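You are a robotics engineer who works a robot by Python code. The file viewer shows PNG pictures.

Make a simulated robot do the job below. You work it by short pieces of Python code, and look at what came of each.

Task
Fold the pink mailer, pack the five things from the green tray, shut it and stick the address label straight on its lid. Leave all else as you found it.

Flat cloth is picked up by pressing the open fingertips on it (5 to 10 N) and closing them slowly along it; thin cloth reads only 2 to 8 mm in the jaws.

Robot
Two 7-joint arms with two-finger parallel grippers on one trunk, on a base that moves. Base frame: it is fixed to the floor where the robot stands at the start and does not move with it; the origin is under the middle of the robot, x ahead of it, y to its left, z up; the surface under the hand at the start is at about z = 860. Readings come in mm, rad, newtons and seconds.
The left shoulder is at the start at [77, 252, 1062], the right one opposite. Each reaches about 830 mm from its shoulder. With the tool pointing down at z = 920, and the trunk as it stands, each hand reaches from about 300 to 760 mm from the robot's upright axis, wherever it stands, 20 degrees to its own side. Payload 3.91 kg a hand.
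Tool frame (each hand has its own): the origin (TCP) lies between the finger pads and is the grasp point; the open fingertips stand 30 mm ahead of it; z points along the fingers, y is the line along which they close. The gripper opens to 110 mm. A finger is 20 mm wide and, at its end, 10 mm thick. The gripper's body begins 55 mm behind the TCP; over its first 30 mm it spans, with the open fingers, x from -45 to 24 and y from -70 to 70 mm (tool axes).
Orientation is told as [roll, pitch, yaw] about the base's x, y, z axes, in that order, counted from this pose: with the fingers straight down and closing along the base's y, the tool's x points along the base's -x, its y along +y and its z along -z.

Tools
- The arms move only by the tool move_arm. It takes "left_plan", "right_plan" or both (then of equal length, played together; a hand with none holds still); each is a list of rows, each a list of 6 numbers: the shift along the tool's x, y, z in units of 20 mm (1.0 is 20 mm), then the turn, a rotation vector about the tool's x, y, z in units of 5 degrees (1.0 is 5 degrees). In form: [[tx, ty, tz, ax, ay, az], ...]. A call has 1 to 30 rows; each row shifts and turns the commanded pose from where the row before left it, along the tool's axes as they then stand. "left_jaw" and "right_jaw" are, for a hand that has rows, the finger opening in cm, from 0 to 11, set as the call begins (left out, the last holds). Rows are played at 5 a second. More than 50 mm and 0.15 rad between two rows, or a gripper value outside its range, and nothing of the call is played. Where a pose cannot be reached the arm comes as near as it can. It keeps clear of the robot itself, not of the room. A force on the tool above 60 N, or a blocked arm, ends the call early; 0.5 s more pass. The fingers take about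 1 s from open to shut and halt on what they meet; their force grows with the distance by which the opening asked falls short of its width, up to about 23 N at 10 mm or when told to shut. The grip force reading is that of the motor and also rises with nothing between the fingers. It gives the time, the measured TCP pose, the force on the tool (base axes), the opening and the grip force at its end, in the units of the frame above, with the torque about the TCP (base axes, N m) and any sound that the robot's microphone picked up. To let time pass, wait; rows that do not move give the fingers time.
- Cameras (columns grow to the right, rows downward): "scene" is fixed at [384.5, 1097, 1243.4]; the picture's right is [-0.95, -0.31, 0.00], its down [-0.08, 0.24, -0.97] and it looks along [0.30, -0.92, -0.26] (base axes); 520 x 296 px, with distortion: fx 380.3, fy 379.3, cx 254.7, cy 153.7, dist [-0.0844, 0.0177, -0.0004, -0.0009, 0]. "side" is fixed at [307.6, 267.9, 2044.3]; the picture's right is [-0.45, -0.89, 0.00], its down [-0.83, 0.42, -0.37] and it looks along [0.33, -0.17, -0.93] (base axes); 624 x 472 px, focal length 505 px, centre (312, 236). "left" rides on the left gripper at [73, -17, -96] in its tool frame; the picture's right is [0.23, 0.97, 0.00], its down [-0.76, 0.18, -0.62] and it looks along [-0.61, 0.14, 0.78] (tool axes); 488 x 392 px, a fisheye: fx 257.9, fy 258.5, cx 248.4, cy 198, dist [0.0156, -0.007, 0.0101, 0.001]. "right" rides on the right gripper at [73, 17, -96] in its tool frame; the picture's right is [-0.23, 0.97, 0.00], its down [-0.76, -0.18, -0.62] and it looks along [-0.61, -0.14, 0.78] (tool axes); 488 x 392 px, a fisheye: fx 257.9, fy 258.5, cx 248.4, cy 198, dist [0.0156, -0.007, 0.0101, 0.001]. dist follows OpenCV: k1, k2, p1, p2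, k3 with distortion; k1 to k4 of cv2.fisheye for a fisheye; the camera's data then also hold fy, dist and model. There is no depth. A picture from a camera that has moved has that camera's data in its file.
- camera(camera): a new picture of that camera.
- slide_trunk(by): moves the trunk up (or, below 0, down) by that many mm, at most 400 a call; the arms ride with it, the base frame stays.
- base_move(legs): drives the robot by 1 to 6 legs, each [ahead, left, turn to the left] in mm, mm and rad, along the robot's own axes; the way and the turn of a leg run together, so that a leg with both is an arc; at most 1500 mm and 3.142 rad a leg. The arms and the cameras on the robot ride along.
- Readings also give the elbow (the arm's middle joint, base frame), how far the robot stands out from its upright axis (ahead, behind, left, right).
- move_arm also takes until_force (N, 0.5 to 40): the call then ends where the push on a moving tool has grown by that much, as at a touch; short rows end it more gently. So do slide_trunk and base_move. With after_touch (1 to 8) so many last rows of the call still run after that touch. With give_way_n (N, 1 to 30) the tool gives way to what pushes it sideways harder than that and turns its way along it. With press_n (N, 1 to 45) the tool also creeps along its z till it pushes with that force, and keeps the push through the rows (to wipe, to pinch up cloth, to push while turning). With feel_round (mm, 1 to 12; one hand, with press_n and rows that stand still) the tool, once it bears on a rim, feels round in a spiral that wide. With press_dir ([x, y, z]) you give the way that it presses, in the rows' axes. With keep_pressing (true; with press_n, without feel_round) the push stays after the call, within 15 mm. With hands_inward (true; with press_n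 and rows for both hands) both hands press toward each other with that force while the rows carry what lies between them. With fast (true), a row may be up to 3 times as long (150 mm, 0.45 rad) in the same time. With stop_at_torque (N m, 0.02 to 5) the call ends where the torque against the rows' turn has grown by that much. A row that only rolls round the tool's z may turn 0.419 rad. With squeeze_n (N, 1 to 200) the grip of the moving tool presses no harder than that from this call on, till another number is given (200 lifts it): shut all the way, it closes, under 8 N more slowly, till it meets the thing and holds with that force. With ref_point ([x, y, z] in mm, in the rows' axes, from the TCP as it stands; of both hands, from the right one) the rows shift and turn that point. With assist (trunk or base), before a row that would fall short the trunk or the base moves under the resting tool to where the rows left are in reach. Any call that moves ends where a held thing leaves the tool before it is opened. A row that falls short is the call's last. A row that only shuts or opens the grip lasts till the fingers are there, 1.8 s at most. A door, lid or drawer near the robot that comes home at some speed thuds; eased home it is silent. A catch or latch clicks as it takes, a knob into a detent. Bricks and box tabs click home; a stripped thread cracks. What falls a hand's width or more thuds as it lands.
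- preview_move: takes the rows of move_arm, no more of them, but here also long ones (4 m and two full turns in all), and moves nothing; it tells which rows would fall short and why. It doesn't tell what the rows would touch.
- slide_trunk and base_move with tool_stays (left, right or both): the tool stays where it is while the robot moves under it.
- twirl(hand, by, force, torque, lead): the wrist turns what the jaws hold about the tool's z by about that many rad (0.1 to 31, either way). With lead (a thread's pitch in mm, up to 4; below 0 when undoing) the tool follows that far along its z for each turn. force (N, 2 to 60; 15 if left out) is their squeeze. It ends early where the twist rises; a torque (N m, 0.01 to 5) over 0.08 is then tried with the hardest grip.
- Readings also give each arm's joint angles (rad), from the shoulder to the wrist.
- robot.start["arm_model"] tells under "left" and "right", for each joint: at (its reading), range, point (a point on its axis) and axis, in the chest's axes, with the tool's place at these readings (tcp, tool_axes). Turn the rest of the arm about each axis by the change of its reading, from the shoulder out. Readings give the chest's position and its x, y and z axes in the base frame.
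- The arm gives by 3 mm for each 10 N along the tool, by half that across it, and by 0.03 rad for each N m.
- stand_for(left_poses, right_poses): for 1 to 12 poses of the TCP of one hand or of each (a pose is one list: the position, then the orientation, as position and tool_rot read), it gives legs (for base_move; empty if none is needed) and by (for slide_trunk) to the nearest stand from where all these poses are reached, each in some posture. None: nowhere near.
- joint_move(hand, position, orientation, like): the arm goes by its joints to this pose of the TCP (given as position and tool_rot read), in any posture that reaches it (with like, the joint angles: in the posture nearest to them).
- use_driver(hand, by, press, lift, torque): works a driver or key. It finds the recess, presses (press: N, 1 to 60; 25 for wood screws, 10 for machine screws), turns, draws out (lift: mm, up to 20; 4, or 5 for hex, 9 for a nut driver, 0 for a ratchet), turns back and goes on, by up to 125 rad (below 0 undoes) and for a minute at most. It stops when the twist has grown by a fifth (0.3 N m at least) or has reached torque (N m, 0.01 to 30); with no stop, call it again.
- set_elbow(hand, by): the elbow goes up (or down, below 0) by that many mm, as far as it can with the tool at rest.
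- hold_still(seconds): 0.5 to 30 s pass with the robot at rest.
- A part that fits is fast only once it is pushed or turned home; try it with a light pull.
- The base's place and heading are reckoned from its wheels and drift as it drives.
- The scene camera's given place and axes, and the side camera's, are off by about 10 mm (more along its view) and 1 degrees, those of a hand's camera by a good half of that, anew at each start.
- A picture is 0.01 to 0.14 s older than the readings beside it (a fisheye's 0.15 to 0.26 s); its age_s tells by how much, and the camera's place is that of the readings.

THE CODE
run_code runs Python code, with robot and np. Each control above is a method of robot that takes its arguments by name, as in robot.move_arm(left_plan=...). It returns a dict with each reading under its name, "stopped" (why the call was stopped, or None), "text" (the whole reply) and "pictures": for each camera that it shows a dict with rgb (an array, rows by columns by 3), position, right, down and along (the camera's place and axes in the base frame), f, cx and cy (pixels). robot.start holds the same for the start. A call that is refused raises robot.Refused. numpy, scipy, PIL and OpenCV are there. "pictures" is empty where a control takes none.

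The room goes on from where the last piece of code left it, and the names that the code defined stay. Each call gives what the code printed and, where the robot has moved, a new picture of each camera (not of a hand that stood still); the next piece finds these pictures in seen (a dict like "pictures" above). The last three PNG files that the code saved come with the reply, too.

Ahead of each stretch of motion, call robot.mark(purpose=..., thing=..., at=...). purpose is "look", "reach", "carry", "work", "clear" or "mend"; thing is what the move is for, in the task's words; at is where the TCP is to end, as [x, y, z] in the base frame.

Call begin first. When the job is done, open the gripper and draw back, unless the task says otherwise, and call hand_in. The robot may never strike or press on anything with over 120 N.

Request:
begin()

```text
The code runs in /workdir/runs/start0.
time_s: 0.0
left_position: [464.5, 34.4, 1147.9]
left_tool_rot: [-0.001, 0.0, 0.0]
left_contact_force: [1.0, 0.0, -0.7]
left_ft_torque: [0.01, -0.03, -0.02]
left_width: 110.1
left_finger_force: 0.0
left_joint angles: [2.525, 0.215, -1.241, 1.431, -1.213, 2.011, -1.778]
left_elbow: [379.1, 295.5, 1198.3]
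right_position: [312.8, -299.1, 1149.2]
right_tool_rot: [0.001, -0.004, -0.001]
right_contact_force: [1.4, -1.1, -0.3]
right_ft_torque: [0.0, 0.01, -0.03]
right_width: 110.0
right_finger_force: 0.1
right_joint angles: [0.588, 2.211, 0.665, 2.114, 2.471, -1.702, 0.829]
right_elbow: [95.0, -508.0, 1276.5]
trunk travel left (down, up): [-325.0, 189.0]
robot x, y, heading: [-0.6, 0.4, -0.0]
stands out: [508.0, 311.0, 368.0, 588.0]
chest position: [59.7, 0.1, 1072.0]
chest axes: [[0.8457, 0.0, -0.5337], [0.0, 1.0, 0.0], [0.5337, 0.0, 0.8457]]
at 0 s; pictures: scene, right, left, side
```

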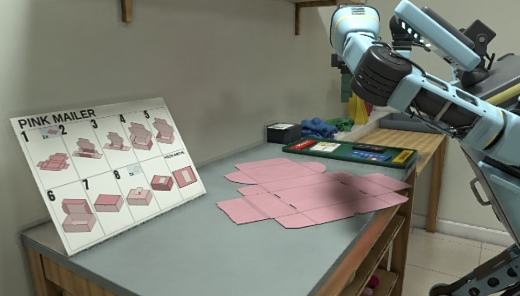

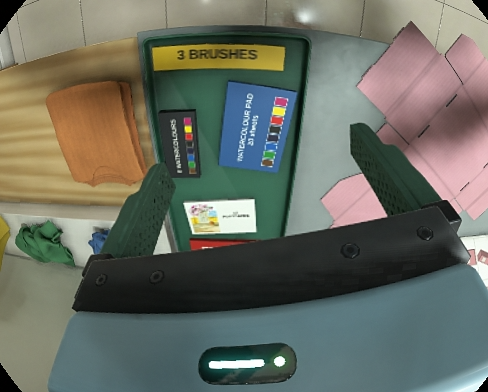

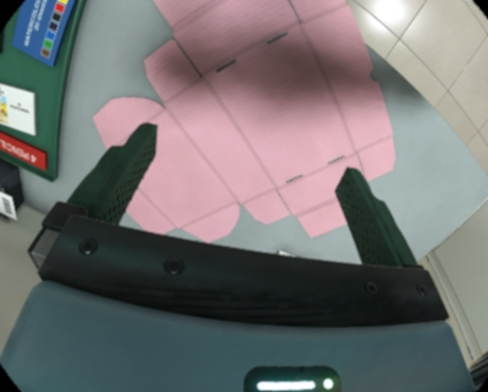

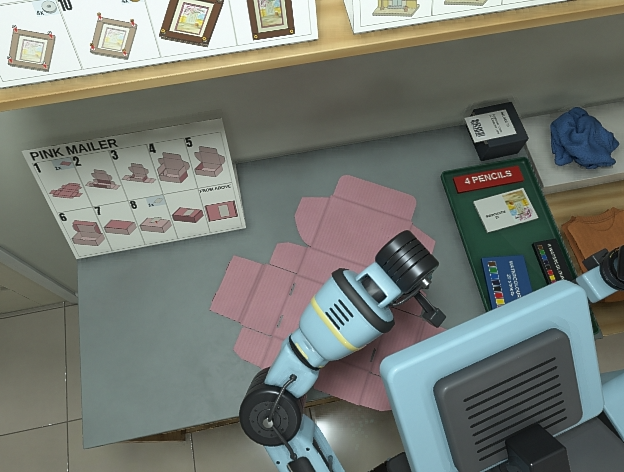

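```python
from PIL import Image
import cv2, numpy as np
print(robot.start.keys())
P=robot.start['pictures']
for k,v in P.items():
    print(k,{a:(b if a!='rgb' else b.shape) for a,b in v.items()})
def crop(pic,box,s,name):
    im=Image.fromarray(pic['rgb'] if isinstance(pic,dict) else pic).crop(box)
    im=im.resize((int(im.width*s),int(im.height*s)),Image.LANCZOS); im.save(name)
crop(P['scene'],(0,85,220,265),6,'a.png')
crop(P['side'],(10,110,260,270),6,'b.png')
crop(P['side'],(190,90,624,430),3,'c.png')
print(robot.start['arm_model'])
```

```text
dict_keys(['stopped', 'text', 'time_s', 'left_position', 'left_tool_rot', 'left_contact_force', 'left_ft_torque', 'left_width', 'left_finger_force', 'left_joint angles', 'left_elbow', 'right_position', 'right_tool_rot', 'right_contact_force', 'right_ft_torque', 'right_width', 'right_finger_force', 'right_joint angles', 'right_elbow', 'trunk travel left (down, up)', 'robot x, y, heading', 'stands out', 'chest position', 'chest axes', 'pictures', 'arm_model'])
scene {'position': array([ 384.5, 1097. , 1243.4]), 'right': array([-0.9501, -0.3119,  0.    ]), 'down': array([-0.0796,  0.2426, -0.9668]), 'along': array([ 0.3016, -0.9186, -0.2554]), 'f': 380.3, 'cx': 254.7, 'cy': 153.7, 'fy': 379.3, 'dist': array([-0.0844,  0.0177, -0.0004, -0.0009,  0.    ]), 'model': 'radial', 'age_s': 0.075, 'rgb': (296, 520, 3)}
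right {'position': array([ 239.9, -280.8, 1246.5]), 'right': array([2.272e-01, 9.739e-01, 1.000e-04]), 'down': array([ 0.7608, -0.1775,  0.6242]), 'along': array([ 0.6079, -0.1418, -0.7813]), 'f': 257.9, 'cx': 248.4, 'cy': 198.0, 'fy': 258.5, 'dist': array([ 0.0156, -0.007 ,  0.0101,  0.001 ]), 'model': 'fisheye', 'age_s': 0.224, 'rgb': (392, 488, 3)}
left {'position': array([ 390.7,   15.6, 1243.8]), 'right': array([-0.228 ,  0.9736, -0.0012]), 'down': array([0.7621, 0.1792, 0.6222]), 'along': array([ 0.6059,  0.1409, -0.7829]), 'f': 257.9, 'cx': 248.4, 'cy': 198.0, 'fy': 258.5, 'dist': array([ 0.0156, -0.007 ,  0.0101,  0.001 ]), 'model': 'fisheye', 'age_s': 0.213, 'rgb': (392, 488, 3)}
side {'position': array([ 307.6,  267.9, 2044.3]), 'right': array([-0.4478, -0.8941,  0.    ]), 'down': array([-0.8311,  0.4163, -0.3687]), 'along': array([ 0.3296, -0.1651, -0.9296]), 'f': 505.4, 'cx': 312.0, 'cy': 236.0, 'age_s': 0.078, 'rgb': (472, 624, 3)}
{'left': {'at': [2.52584, 0.2145, -1.24023, 1.43065, -1.21283, 2.00992, -1.77901], 'range': [[-1.15192, 2.96706], [-0.40143, 2.56563], [-2.56563, 2.56563], [0.03491, 2.51327], [-2.86234, 2.86234], [-2.00713, 2.00713], [-3.00197, 3.00197]], 'point': [[20.0, 182.0, 0.0], [20.0, 252.0, 0.0], [76.3, 273.2, 79.6], [203.4, 295.1, 276.0], [214.0, 218.3, 343.4], [199.7, 33.3, 439.5], [229.1, 33.3, 393.0]], 'axis': [[0.0, -1.0, 0.0], [-0.8163, 0.0, 0.5776], [-0.5644, -0.2128, -0.7976], [0.812, -0.3171, -0.4899], [0.0684, 0.8854, -0.4598], [0.8274, 0.2072, 0.522], [-0.5336, 0.0002, 0.8457]], 'slides': [False, False, False, False, False, False, False], 'tcp': [301.1, 33.3, 278.8], 'tool_axes': [[-0.8457, -0.0005, -0.5336], [-0.0003, 1.0, -0.0004], [0.5336, -0.0002, -0.8457]]}, 'right': {'at': [0.58853, 2.21203, 0.66497, 2.11324, 2.47174, -1.70257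, 0.82816], 'range': [[-1.15192, 2.96706], [-0.40143, 2.56563], [-2.56563, 2.56563], [0.03491, 2.51327], [-2.86234, 2.86234], [-2.00713, 2.00713], [-3.00197, 3.00197]], 'point': [[20.0, -182.0, 0.0], [20.0, -252.0, 0.0], [-13.2, -332.0, 49.7], [-79.1, -507.6, 191.0], [-32.9, -450.7, 263.1], [70.9, -298.3, 361.2], [100.3, -298.3, 314.7]], 'axis': [[0.0, -1.0, 0.0], [-0.8318, 0.0, -0.5551], [-0.3321, -0.8013, 0.4976], [-0.8633, 0.4707, 0.182], [0.4969, 0.7299, 0.4694], [0.6221, -0.6768, 0.3937], [0.5345, -0.0004, -0.8452]], 'slides': [False, False, False, False, False, False, False], 'tcp': [172.5, -298.3, 200.6], 'tool_axes': [[-0.8452, 0.0008, -0.5345], [0.0009, 1.0, 0.0001], [0.5345, -0.0004, -0.8452]]}}
at 0 s; pictures: a.png, b.png, c.png
```

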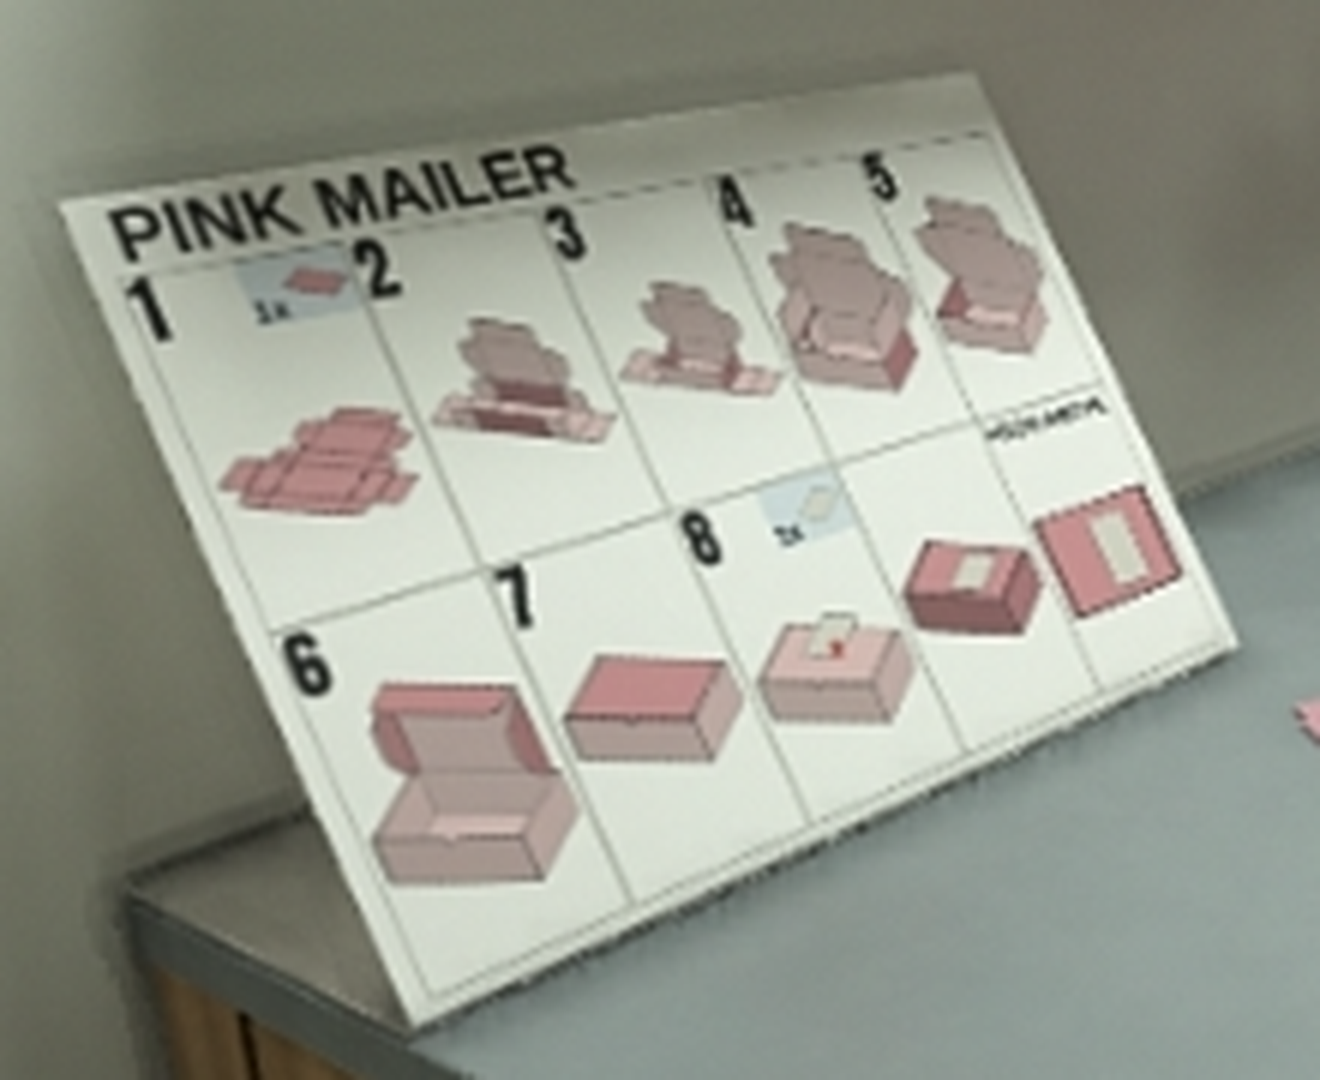

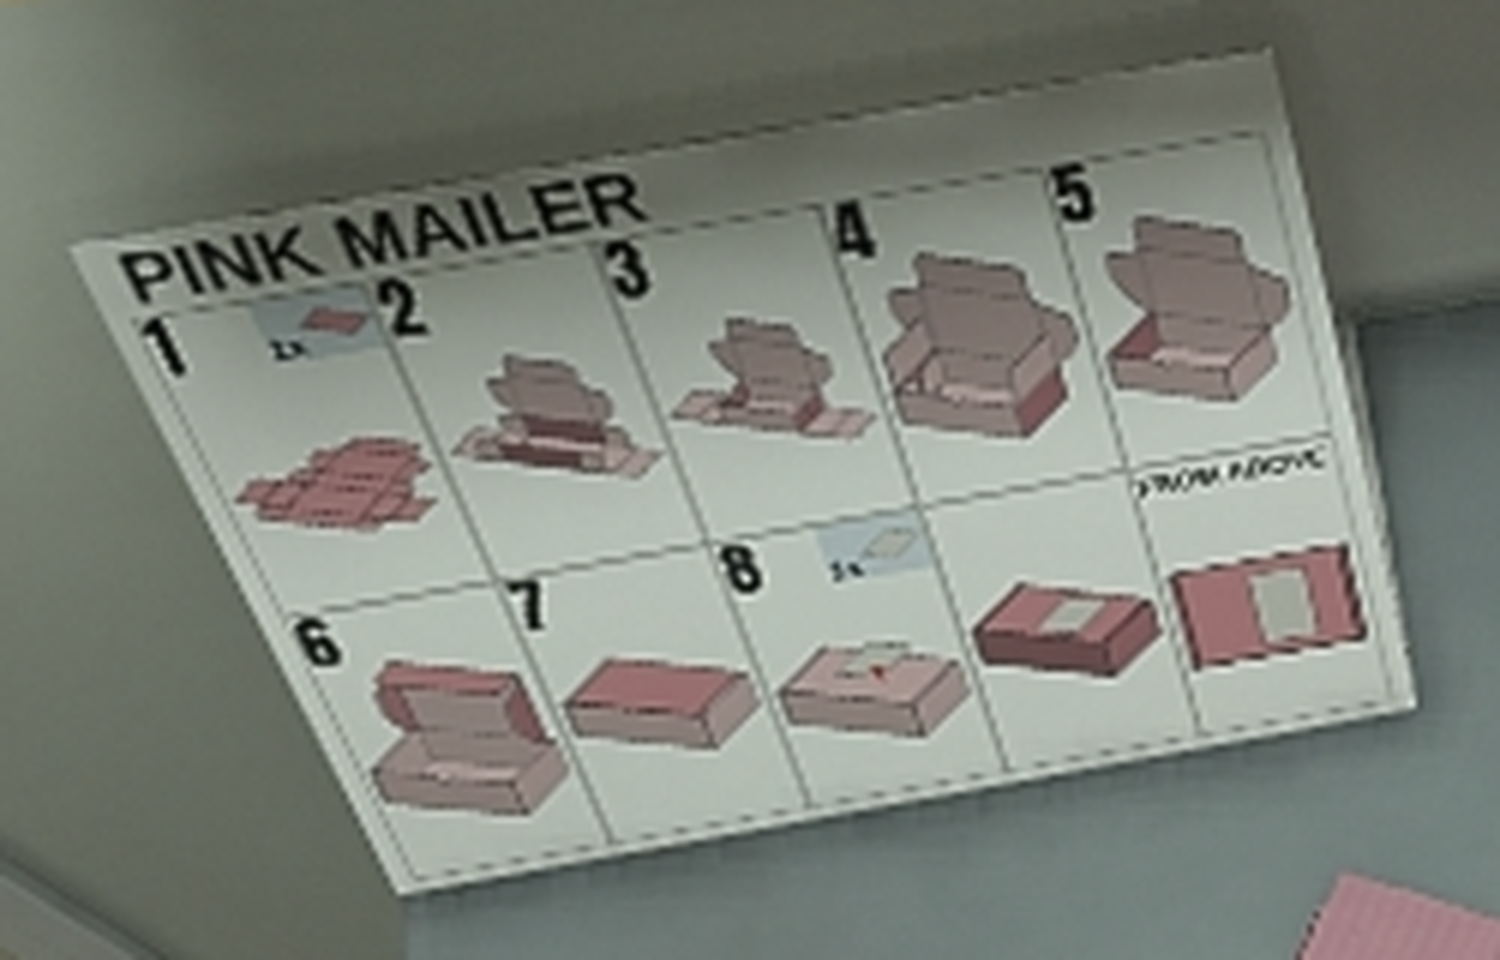

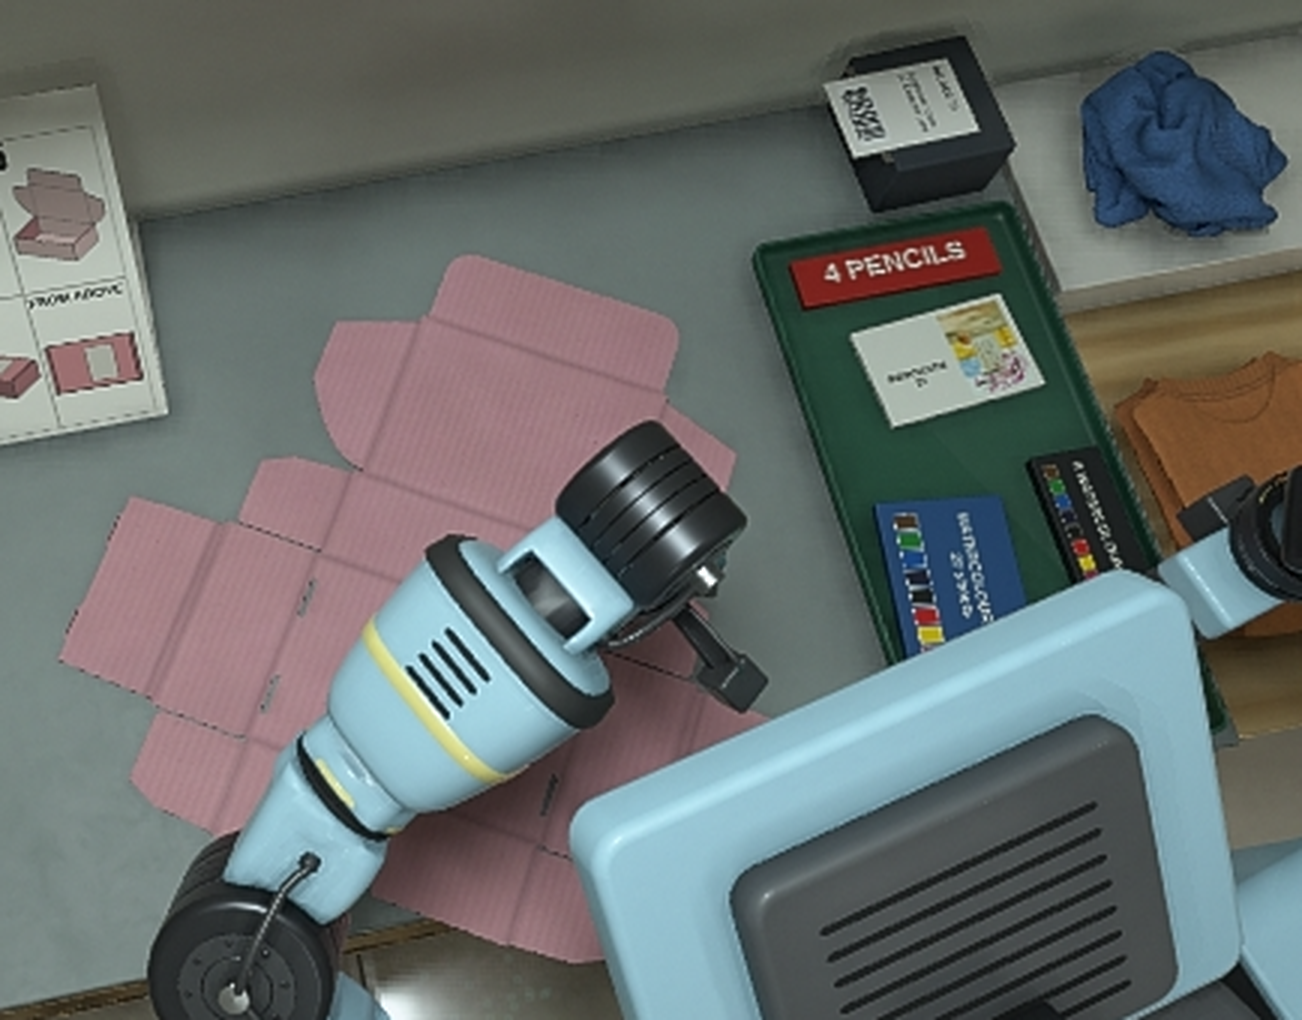

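```python
from scipy.spatial.transform import Rotation as Rot
def proj(pic,X):
    X=np.asarray(X,float); sh=X.shape[:-1]
    d=X.reshape(-1,3)-pic['position']
    x=d@pic['right']; y=d@pic['down']; z=d@pic['along']
    f=pic['f']; fy=pic.get('fy',f); m=pic.get('model')
    if m=='fisheye':
        r=np.hypot(x,y); th=np.arctan2(r,z); k=pic['dist']
        td=th*(1+k[0]*th**2+k[1]*th**4+k[2]*th**6+k[3]*th**8)
        u=td*x/np.maximum(r,1e-9); v=td*y/np.maximum(r,1e-9)
        bad=th>1.35
    else:
        u=x/z; v=y/z; bad=z<=0
        if m=='radial':
            k=pic['dist']; r2=u*u+v*v; s=1+k[0]*r2+k[1]*r2**2+k[4]*r2**3
            u,v=u*s+2*k[2]*u*v+k[3]*(r2+2*u*u), v*s+k[2]*(r2+2*v*v)+2*k[3]*u*v
            bad|=r2>1.5
    o=np.stack([u*f+pic['cx'],v*fy+pic['cy']],-1); o[bad]=-1000
    return o.reshape(sh+(2,))
def ray(pic,uv):
    f=pic['f']; fy=pic.get('fy',f); m=pic.get('model')
    u=(uv[0]-pic['cx'])/f; v=(uv[1]-pic['cy'])/fy
    if m=='fisheye':
        td=np.hypot(u,v); k=pic['dist']; th=td
        for _ in range(30): th=td/(1+k[0]*th**2+k[1]*th**4+k[2]*th**6+k[3]*th**8)
        d=np.array([np.sin(th)*u/max(td,1e-9),np.sin(th)*v/max(td,1e-9),np.cos(th)])
    else:
        if m=='radial':
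            k=pic['dist']; a,b=u,v
            for _ in range(30):
                r2=a*a+b*b; s=1+k[0]*r2+k[1]*r2**2+k[4]*r2**3
                a,b=(u-2*k[2]*a*b-k[3]*(r2+2*a*a))/s,(v-k[2]*(r2+2*b*b)-2*k[3]*a*b)/s
            u,v=a,b
        d=np.array([u,v,1.]); d/=np.linalg.norm(d)
    return d[0]*pic['right']+d[1]*pic['down']+d[2]*pic['along']
def hit(pic,uv,z=860):
    d=ray(pic,uv); return pic['position']+d*(z-pic['position'][2])/d[2]
def tri(obs):
    A=np.zeros((3,3)); b=np.zeros(3)
    for pic,uv in obs:
        d=ray(pic,uv); M=np.eye(3)-np.outer(d,d); A+=M; b+=M@pic['position']
    X=np.linalg.solve(A,b)
    return X,[np.round(proj(pic,X)-uv,1) for pic,uv in obs]
def ortho(pic,xr,yr,z=860,s=1.5,grid=50,name=None,O=np.zeros(2),ang=0):
    # picture up = +x, picture left = +y (in the frame O, ang)
    xs=xr[1]-np.arange(int((xr[1]-xr[0])*s))/s; ys=yr[1]-np.arange(int((yr[1]-yr[0])*s))/s
    Y,X=np.meshgrid(ys,xs); c,sn=np.cos(ang),np.sin(ang)
    uv=proj(pic,np.stack([O[0]+c*X-sn*Y,O[1]+sn*X+c*Y,np.full_like(X,z)],-1)).astype(np.float32)
    im=cv2.remap(pic['rgb'],uv[...,0],uv[...,1],cv2.INTER_CUBIC)
    if grid:
        ov=im.copy()
        for x in range(int(np.ceil(xr[0]/grid)*grid),int(xr[1])+1,grid):
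            r=int((xr[1]-x)*s); cv2.line(ov,(0,r),(im.shape[1],r),(255,255,0),1); cv2.putText(im,str(x),(2,r-2),0,0.45,(255,255,0),1); cv2.putText(ov,str(x),(2,r-2),0,0.45,(255,255,0),1)
        for y in range(int(np.ceil(yr[0]/grid)*grid),int(yr[1])+1,grid):
            r=int((yr[1]-y)*s); cv2.line(ov,(r,0),(r,im.shape[0]),(255,255,0),1); cv2.putText(im,str(y),(r+2,12),0,0.45,(255,255,0),1); cv2.putText(ov,str(y),(r+2,12),0,0.45,(255,255,0),1)
        im=cv2.addWeighted(im,0.75,ov,0.25,0)
    if name: Image.fromarray(im).save(name)
    return im
P0=P
ortho(P['side'],(100,950),(-550,650),s=1.2,name='a.png')
ortho(P['left'],(100,950),(-550,650),s=1.2,name='b.png')
ortho(P['right'],(100,950),(-550,650),s=1.2,name='c.png');
```

```text
at 0 s; pictures: a.png, b.png, c.png
```

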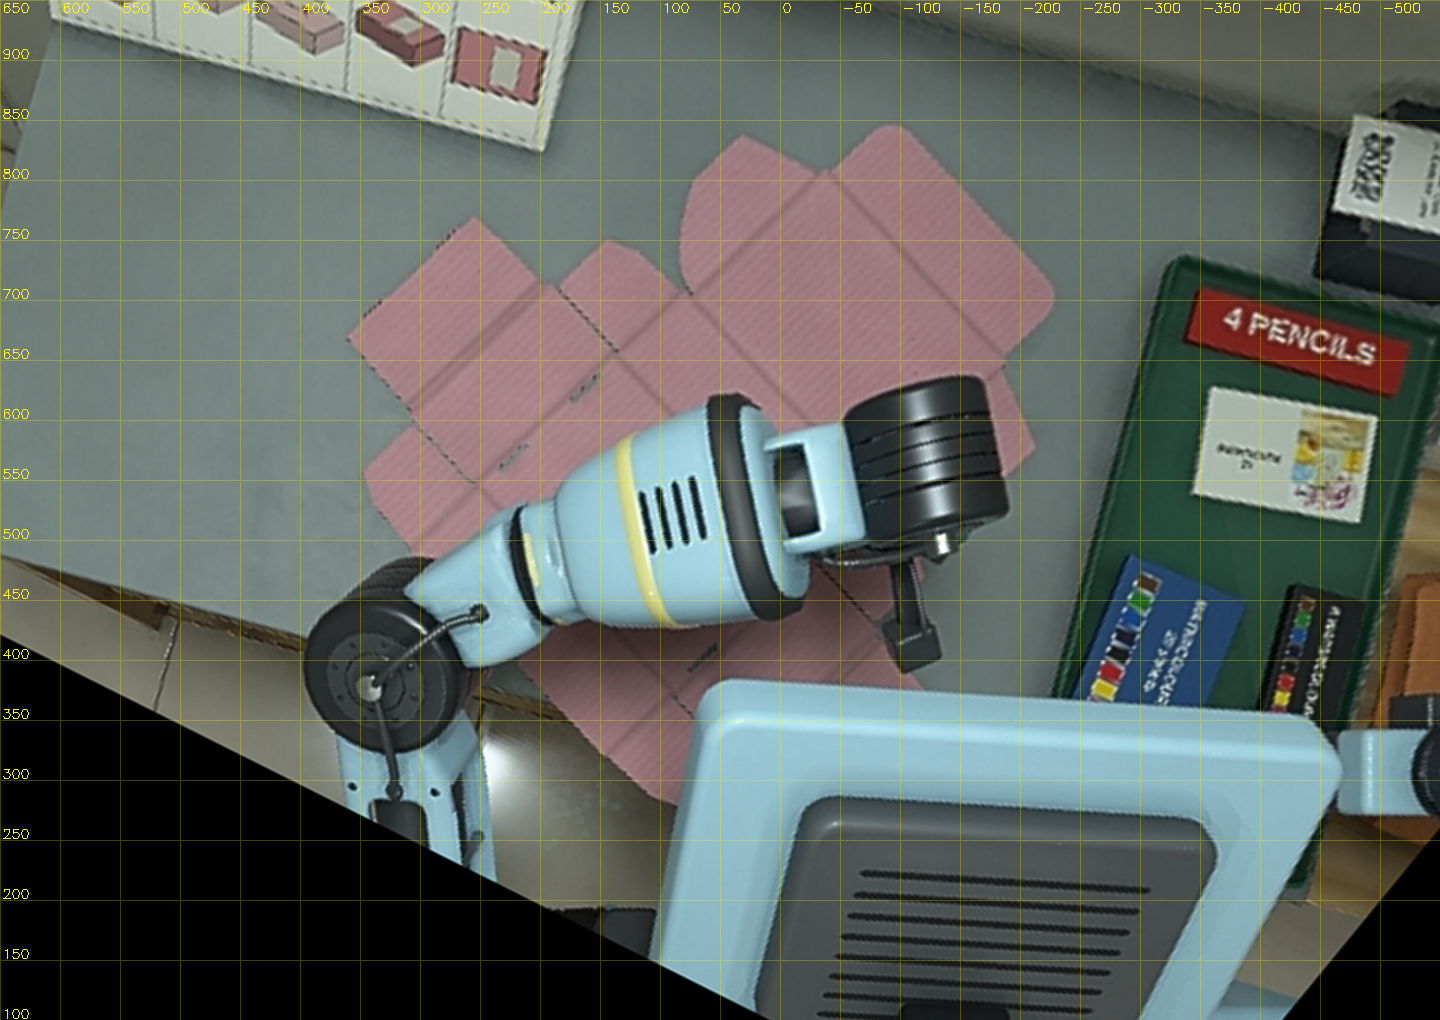

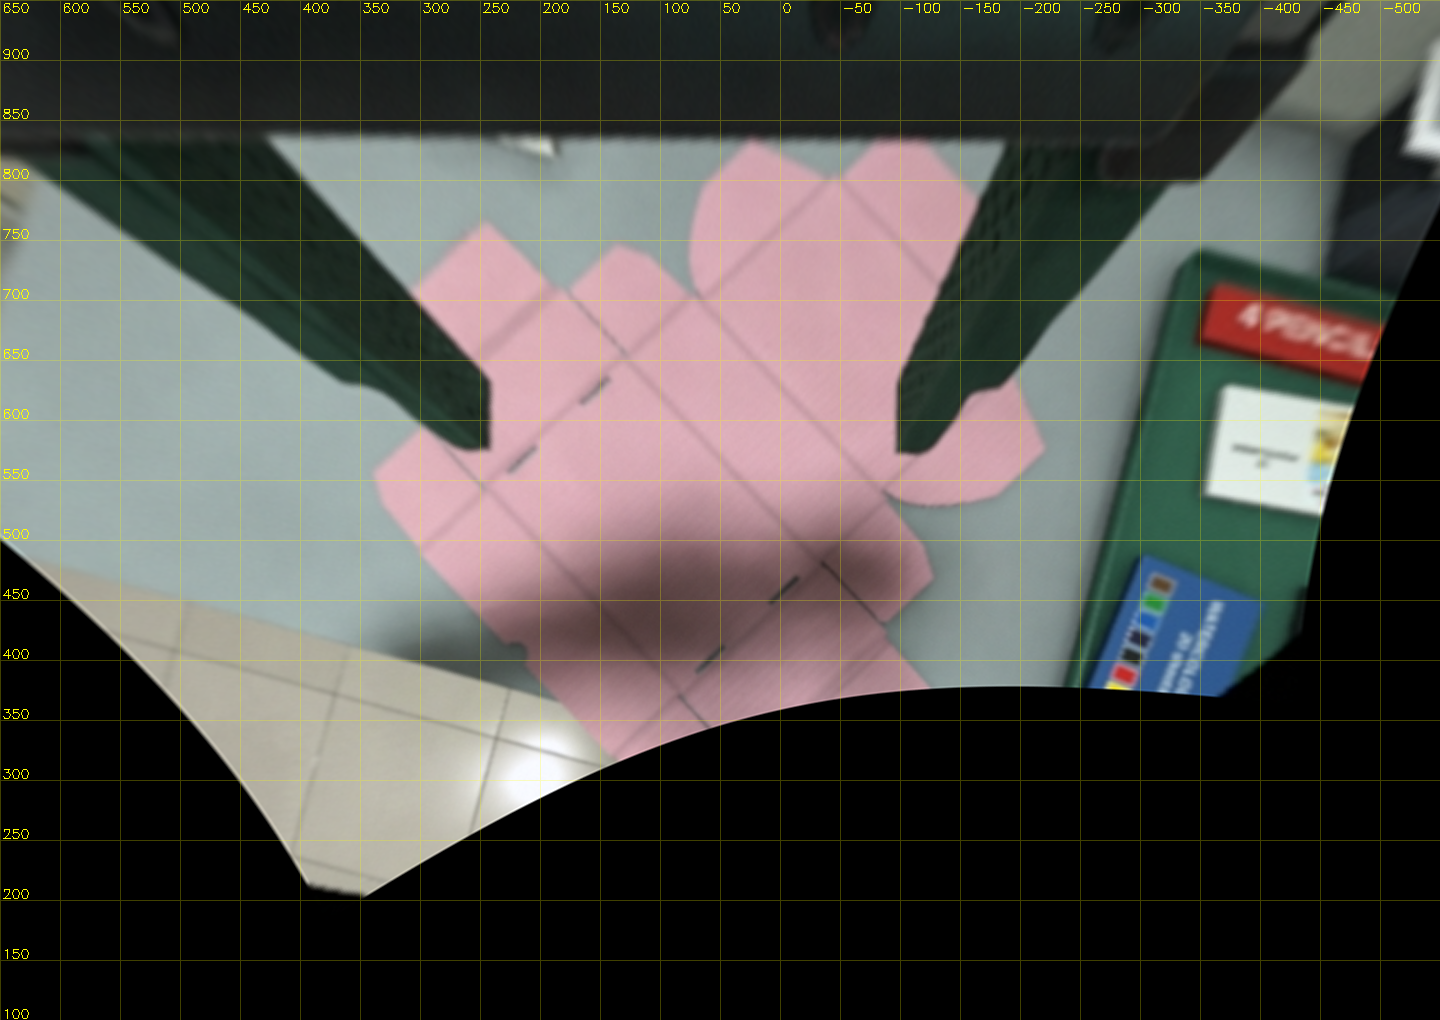

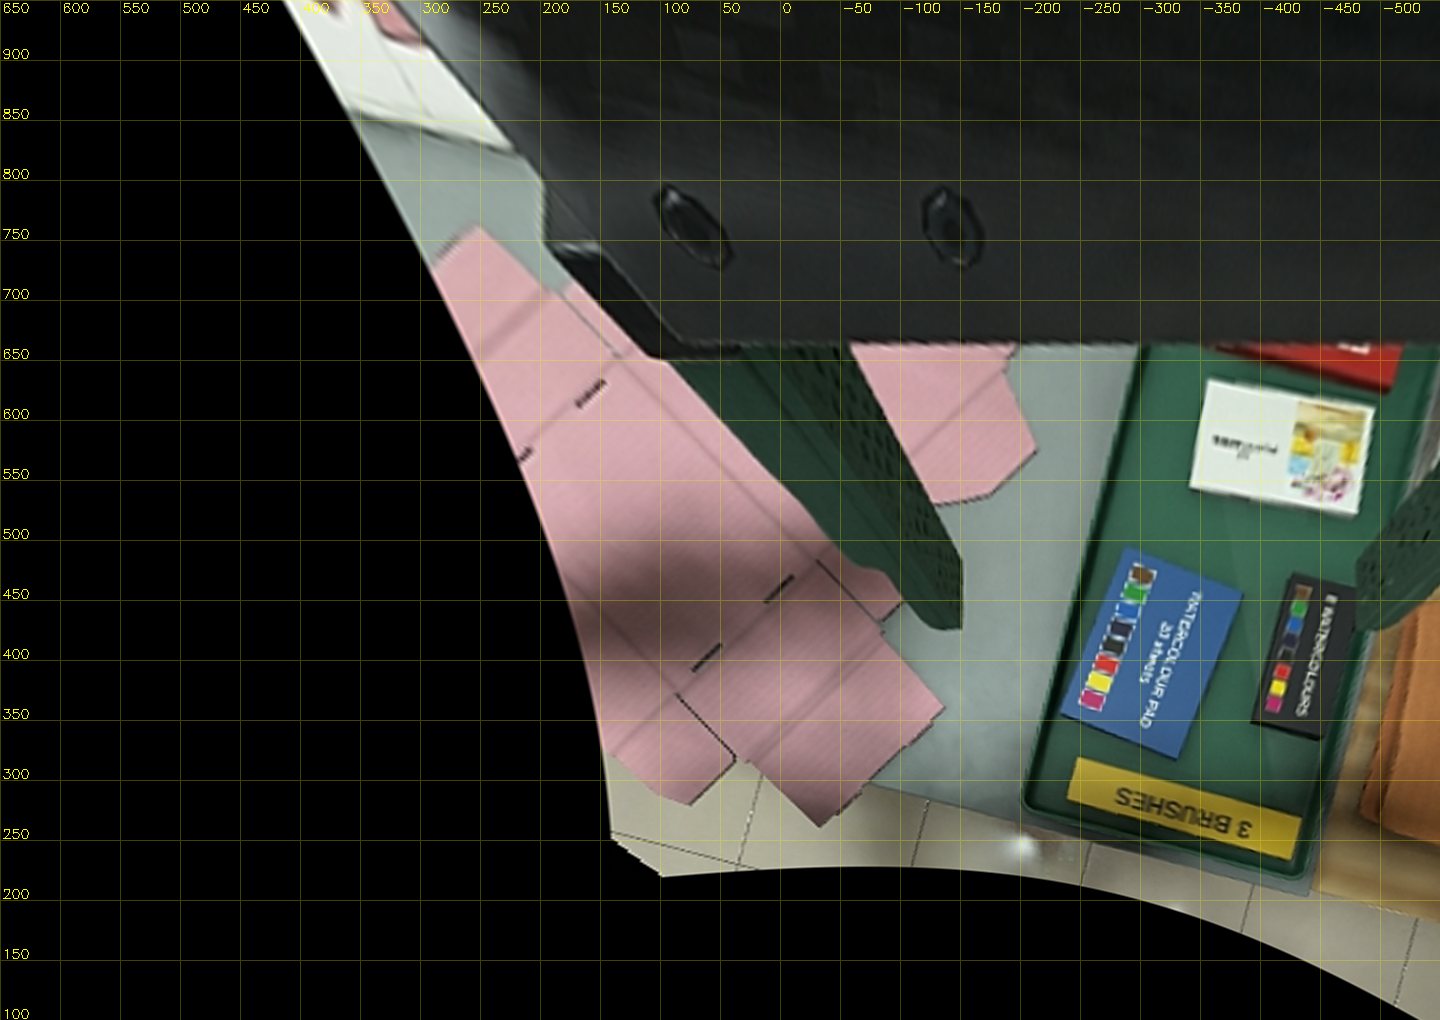

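```python
O=np.array([514.,110.]); ang=np.radians(-46.5)
ortho(P['side'],(-190,430),(-320,320),z=862,s=2,name='a.png',O=O,ang=ang,grid=40)
ortho(P['left'],(-190,430),(-320,320),z=862,s=2,name='b.png',O=O,ang=ang,grid=40)
ortho(P['right'],(-190,430),(-320,320),z=862,s=2,name='c.png',O=O,ang=ang,grid=40);
```

```text
at 0 s; pictures: a.png, b.png, c.png
```

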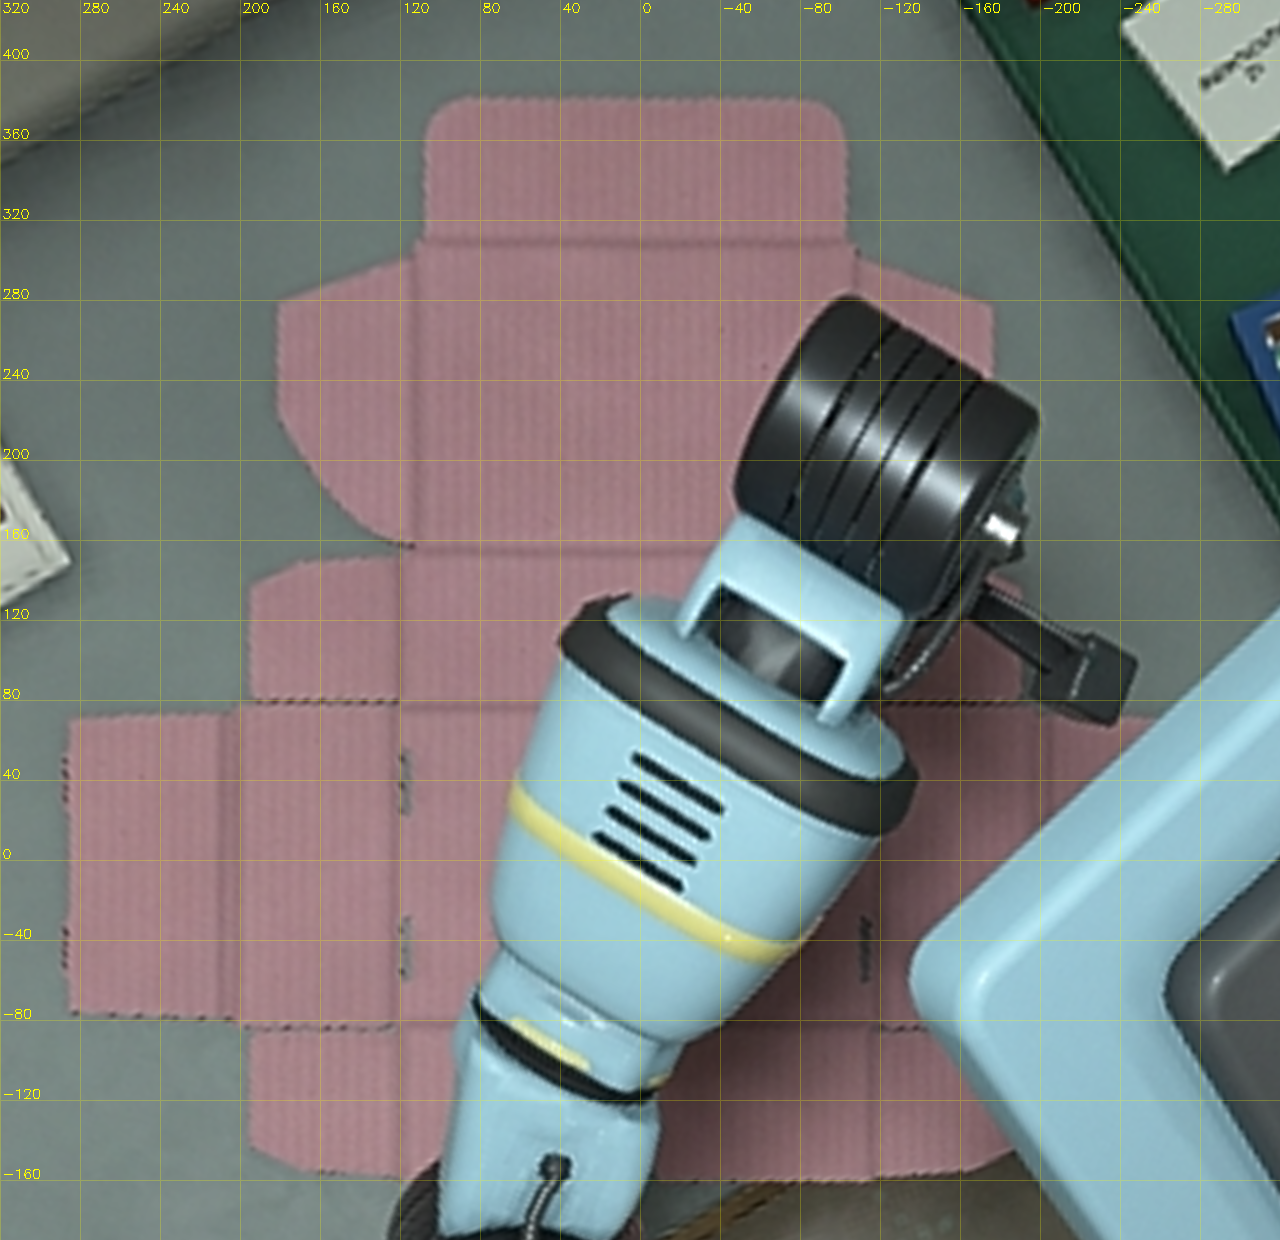

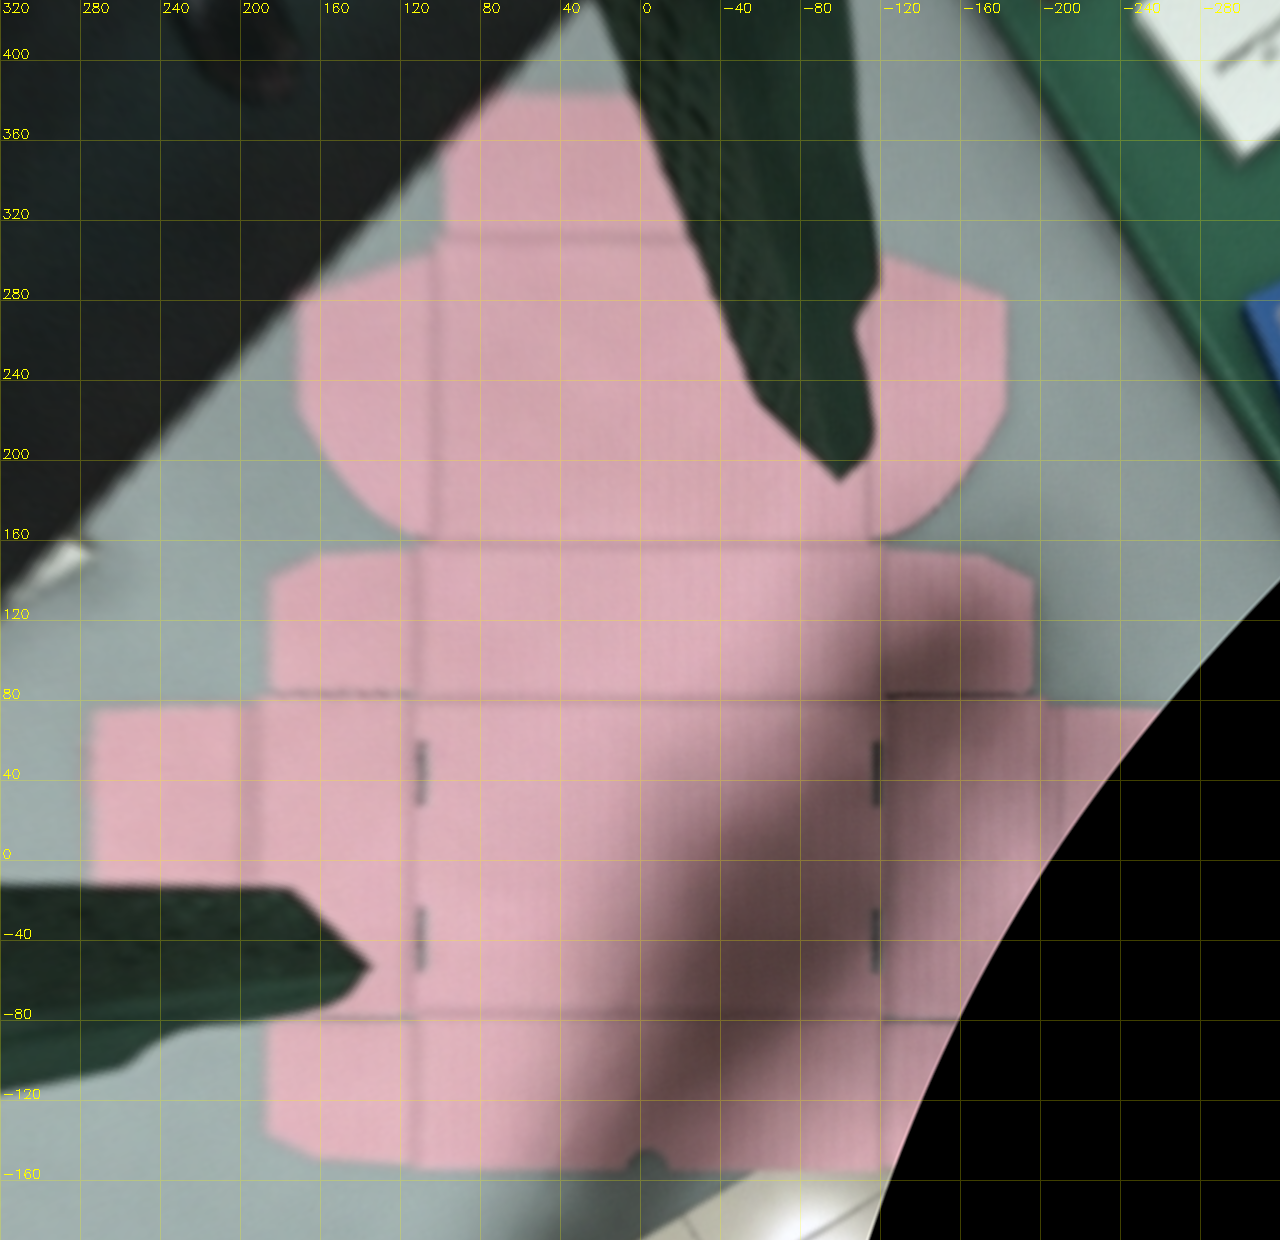

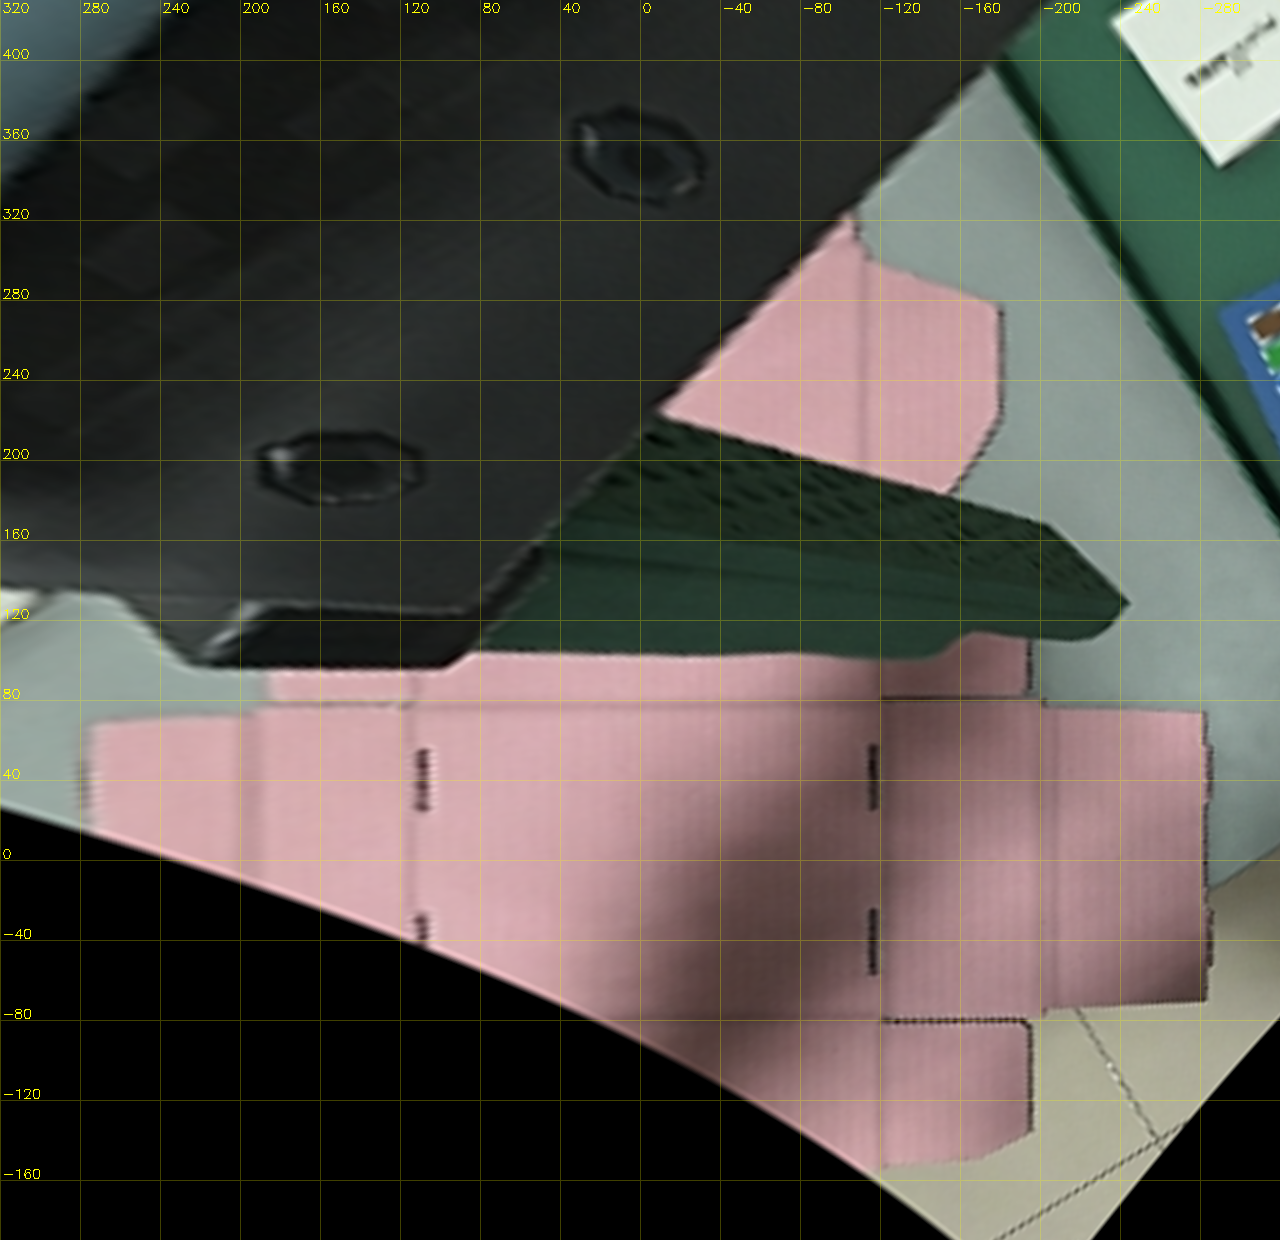

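```python
crop(P['scene'],(200,100,460,250),6,'a.png')
crop(P['side'],(430,85,570,235),8,'b.png')
crop(P['right'],(100,10,488,280),4,'c.png')
```

```text
at 0 s; pictures: a.png, b.png, c.png
```

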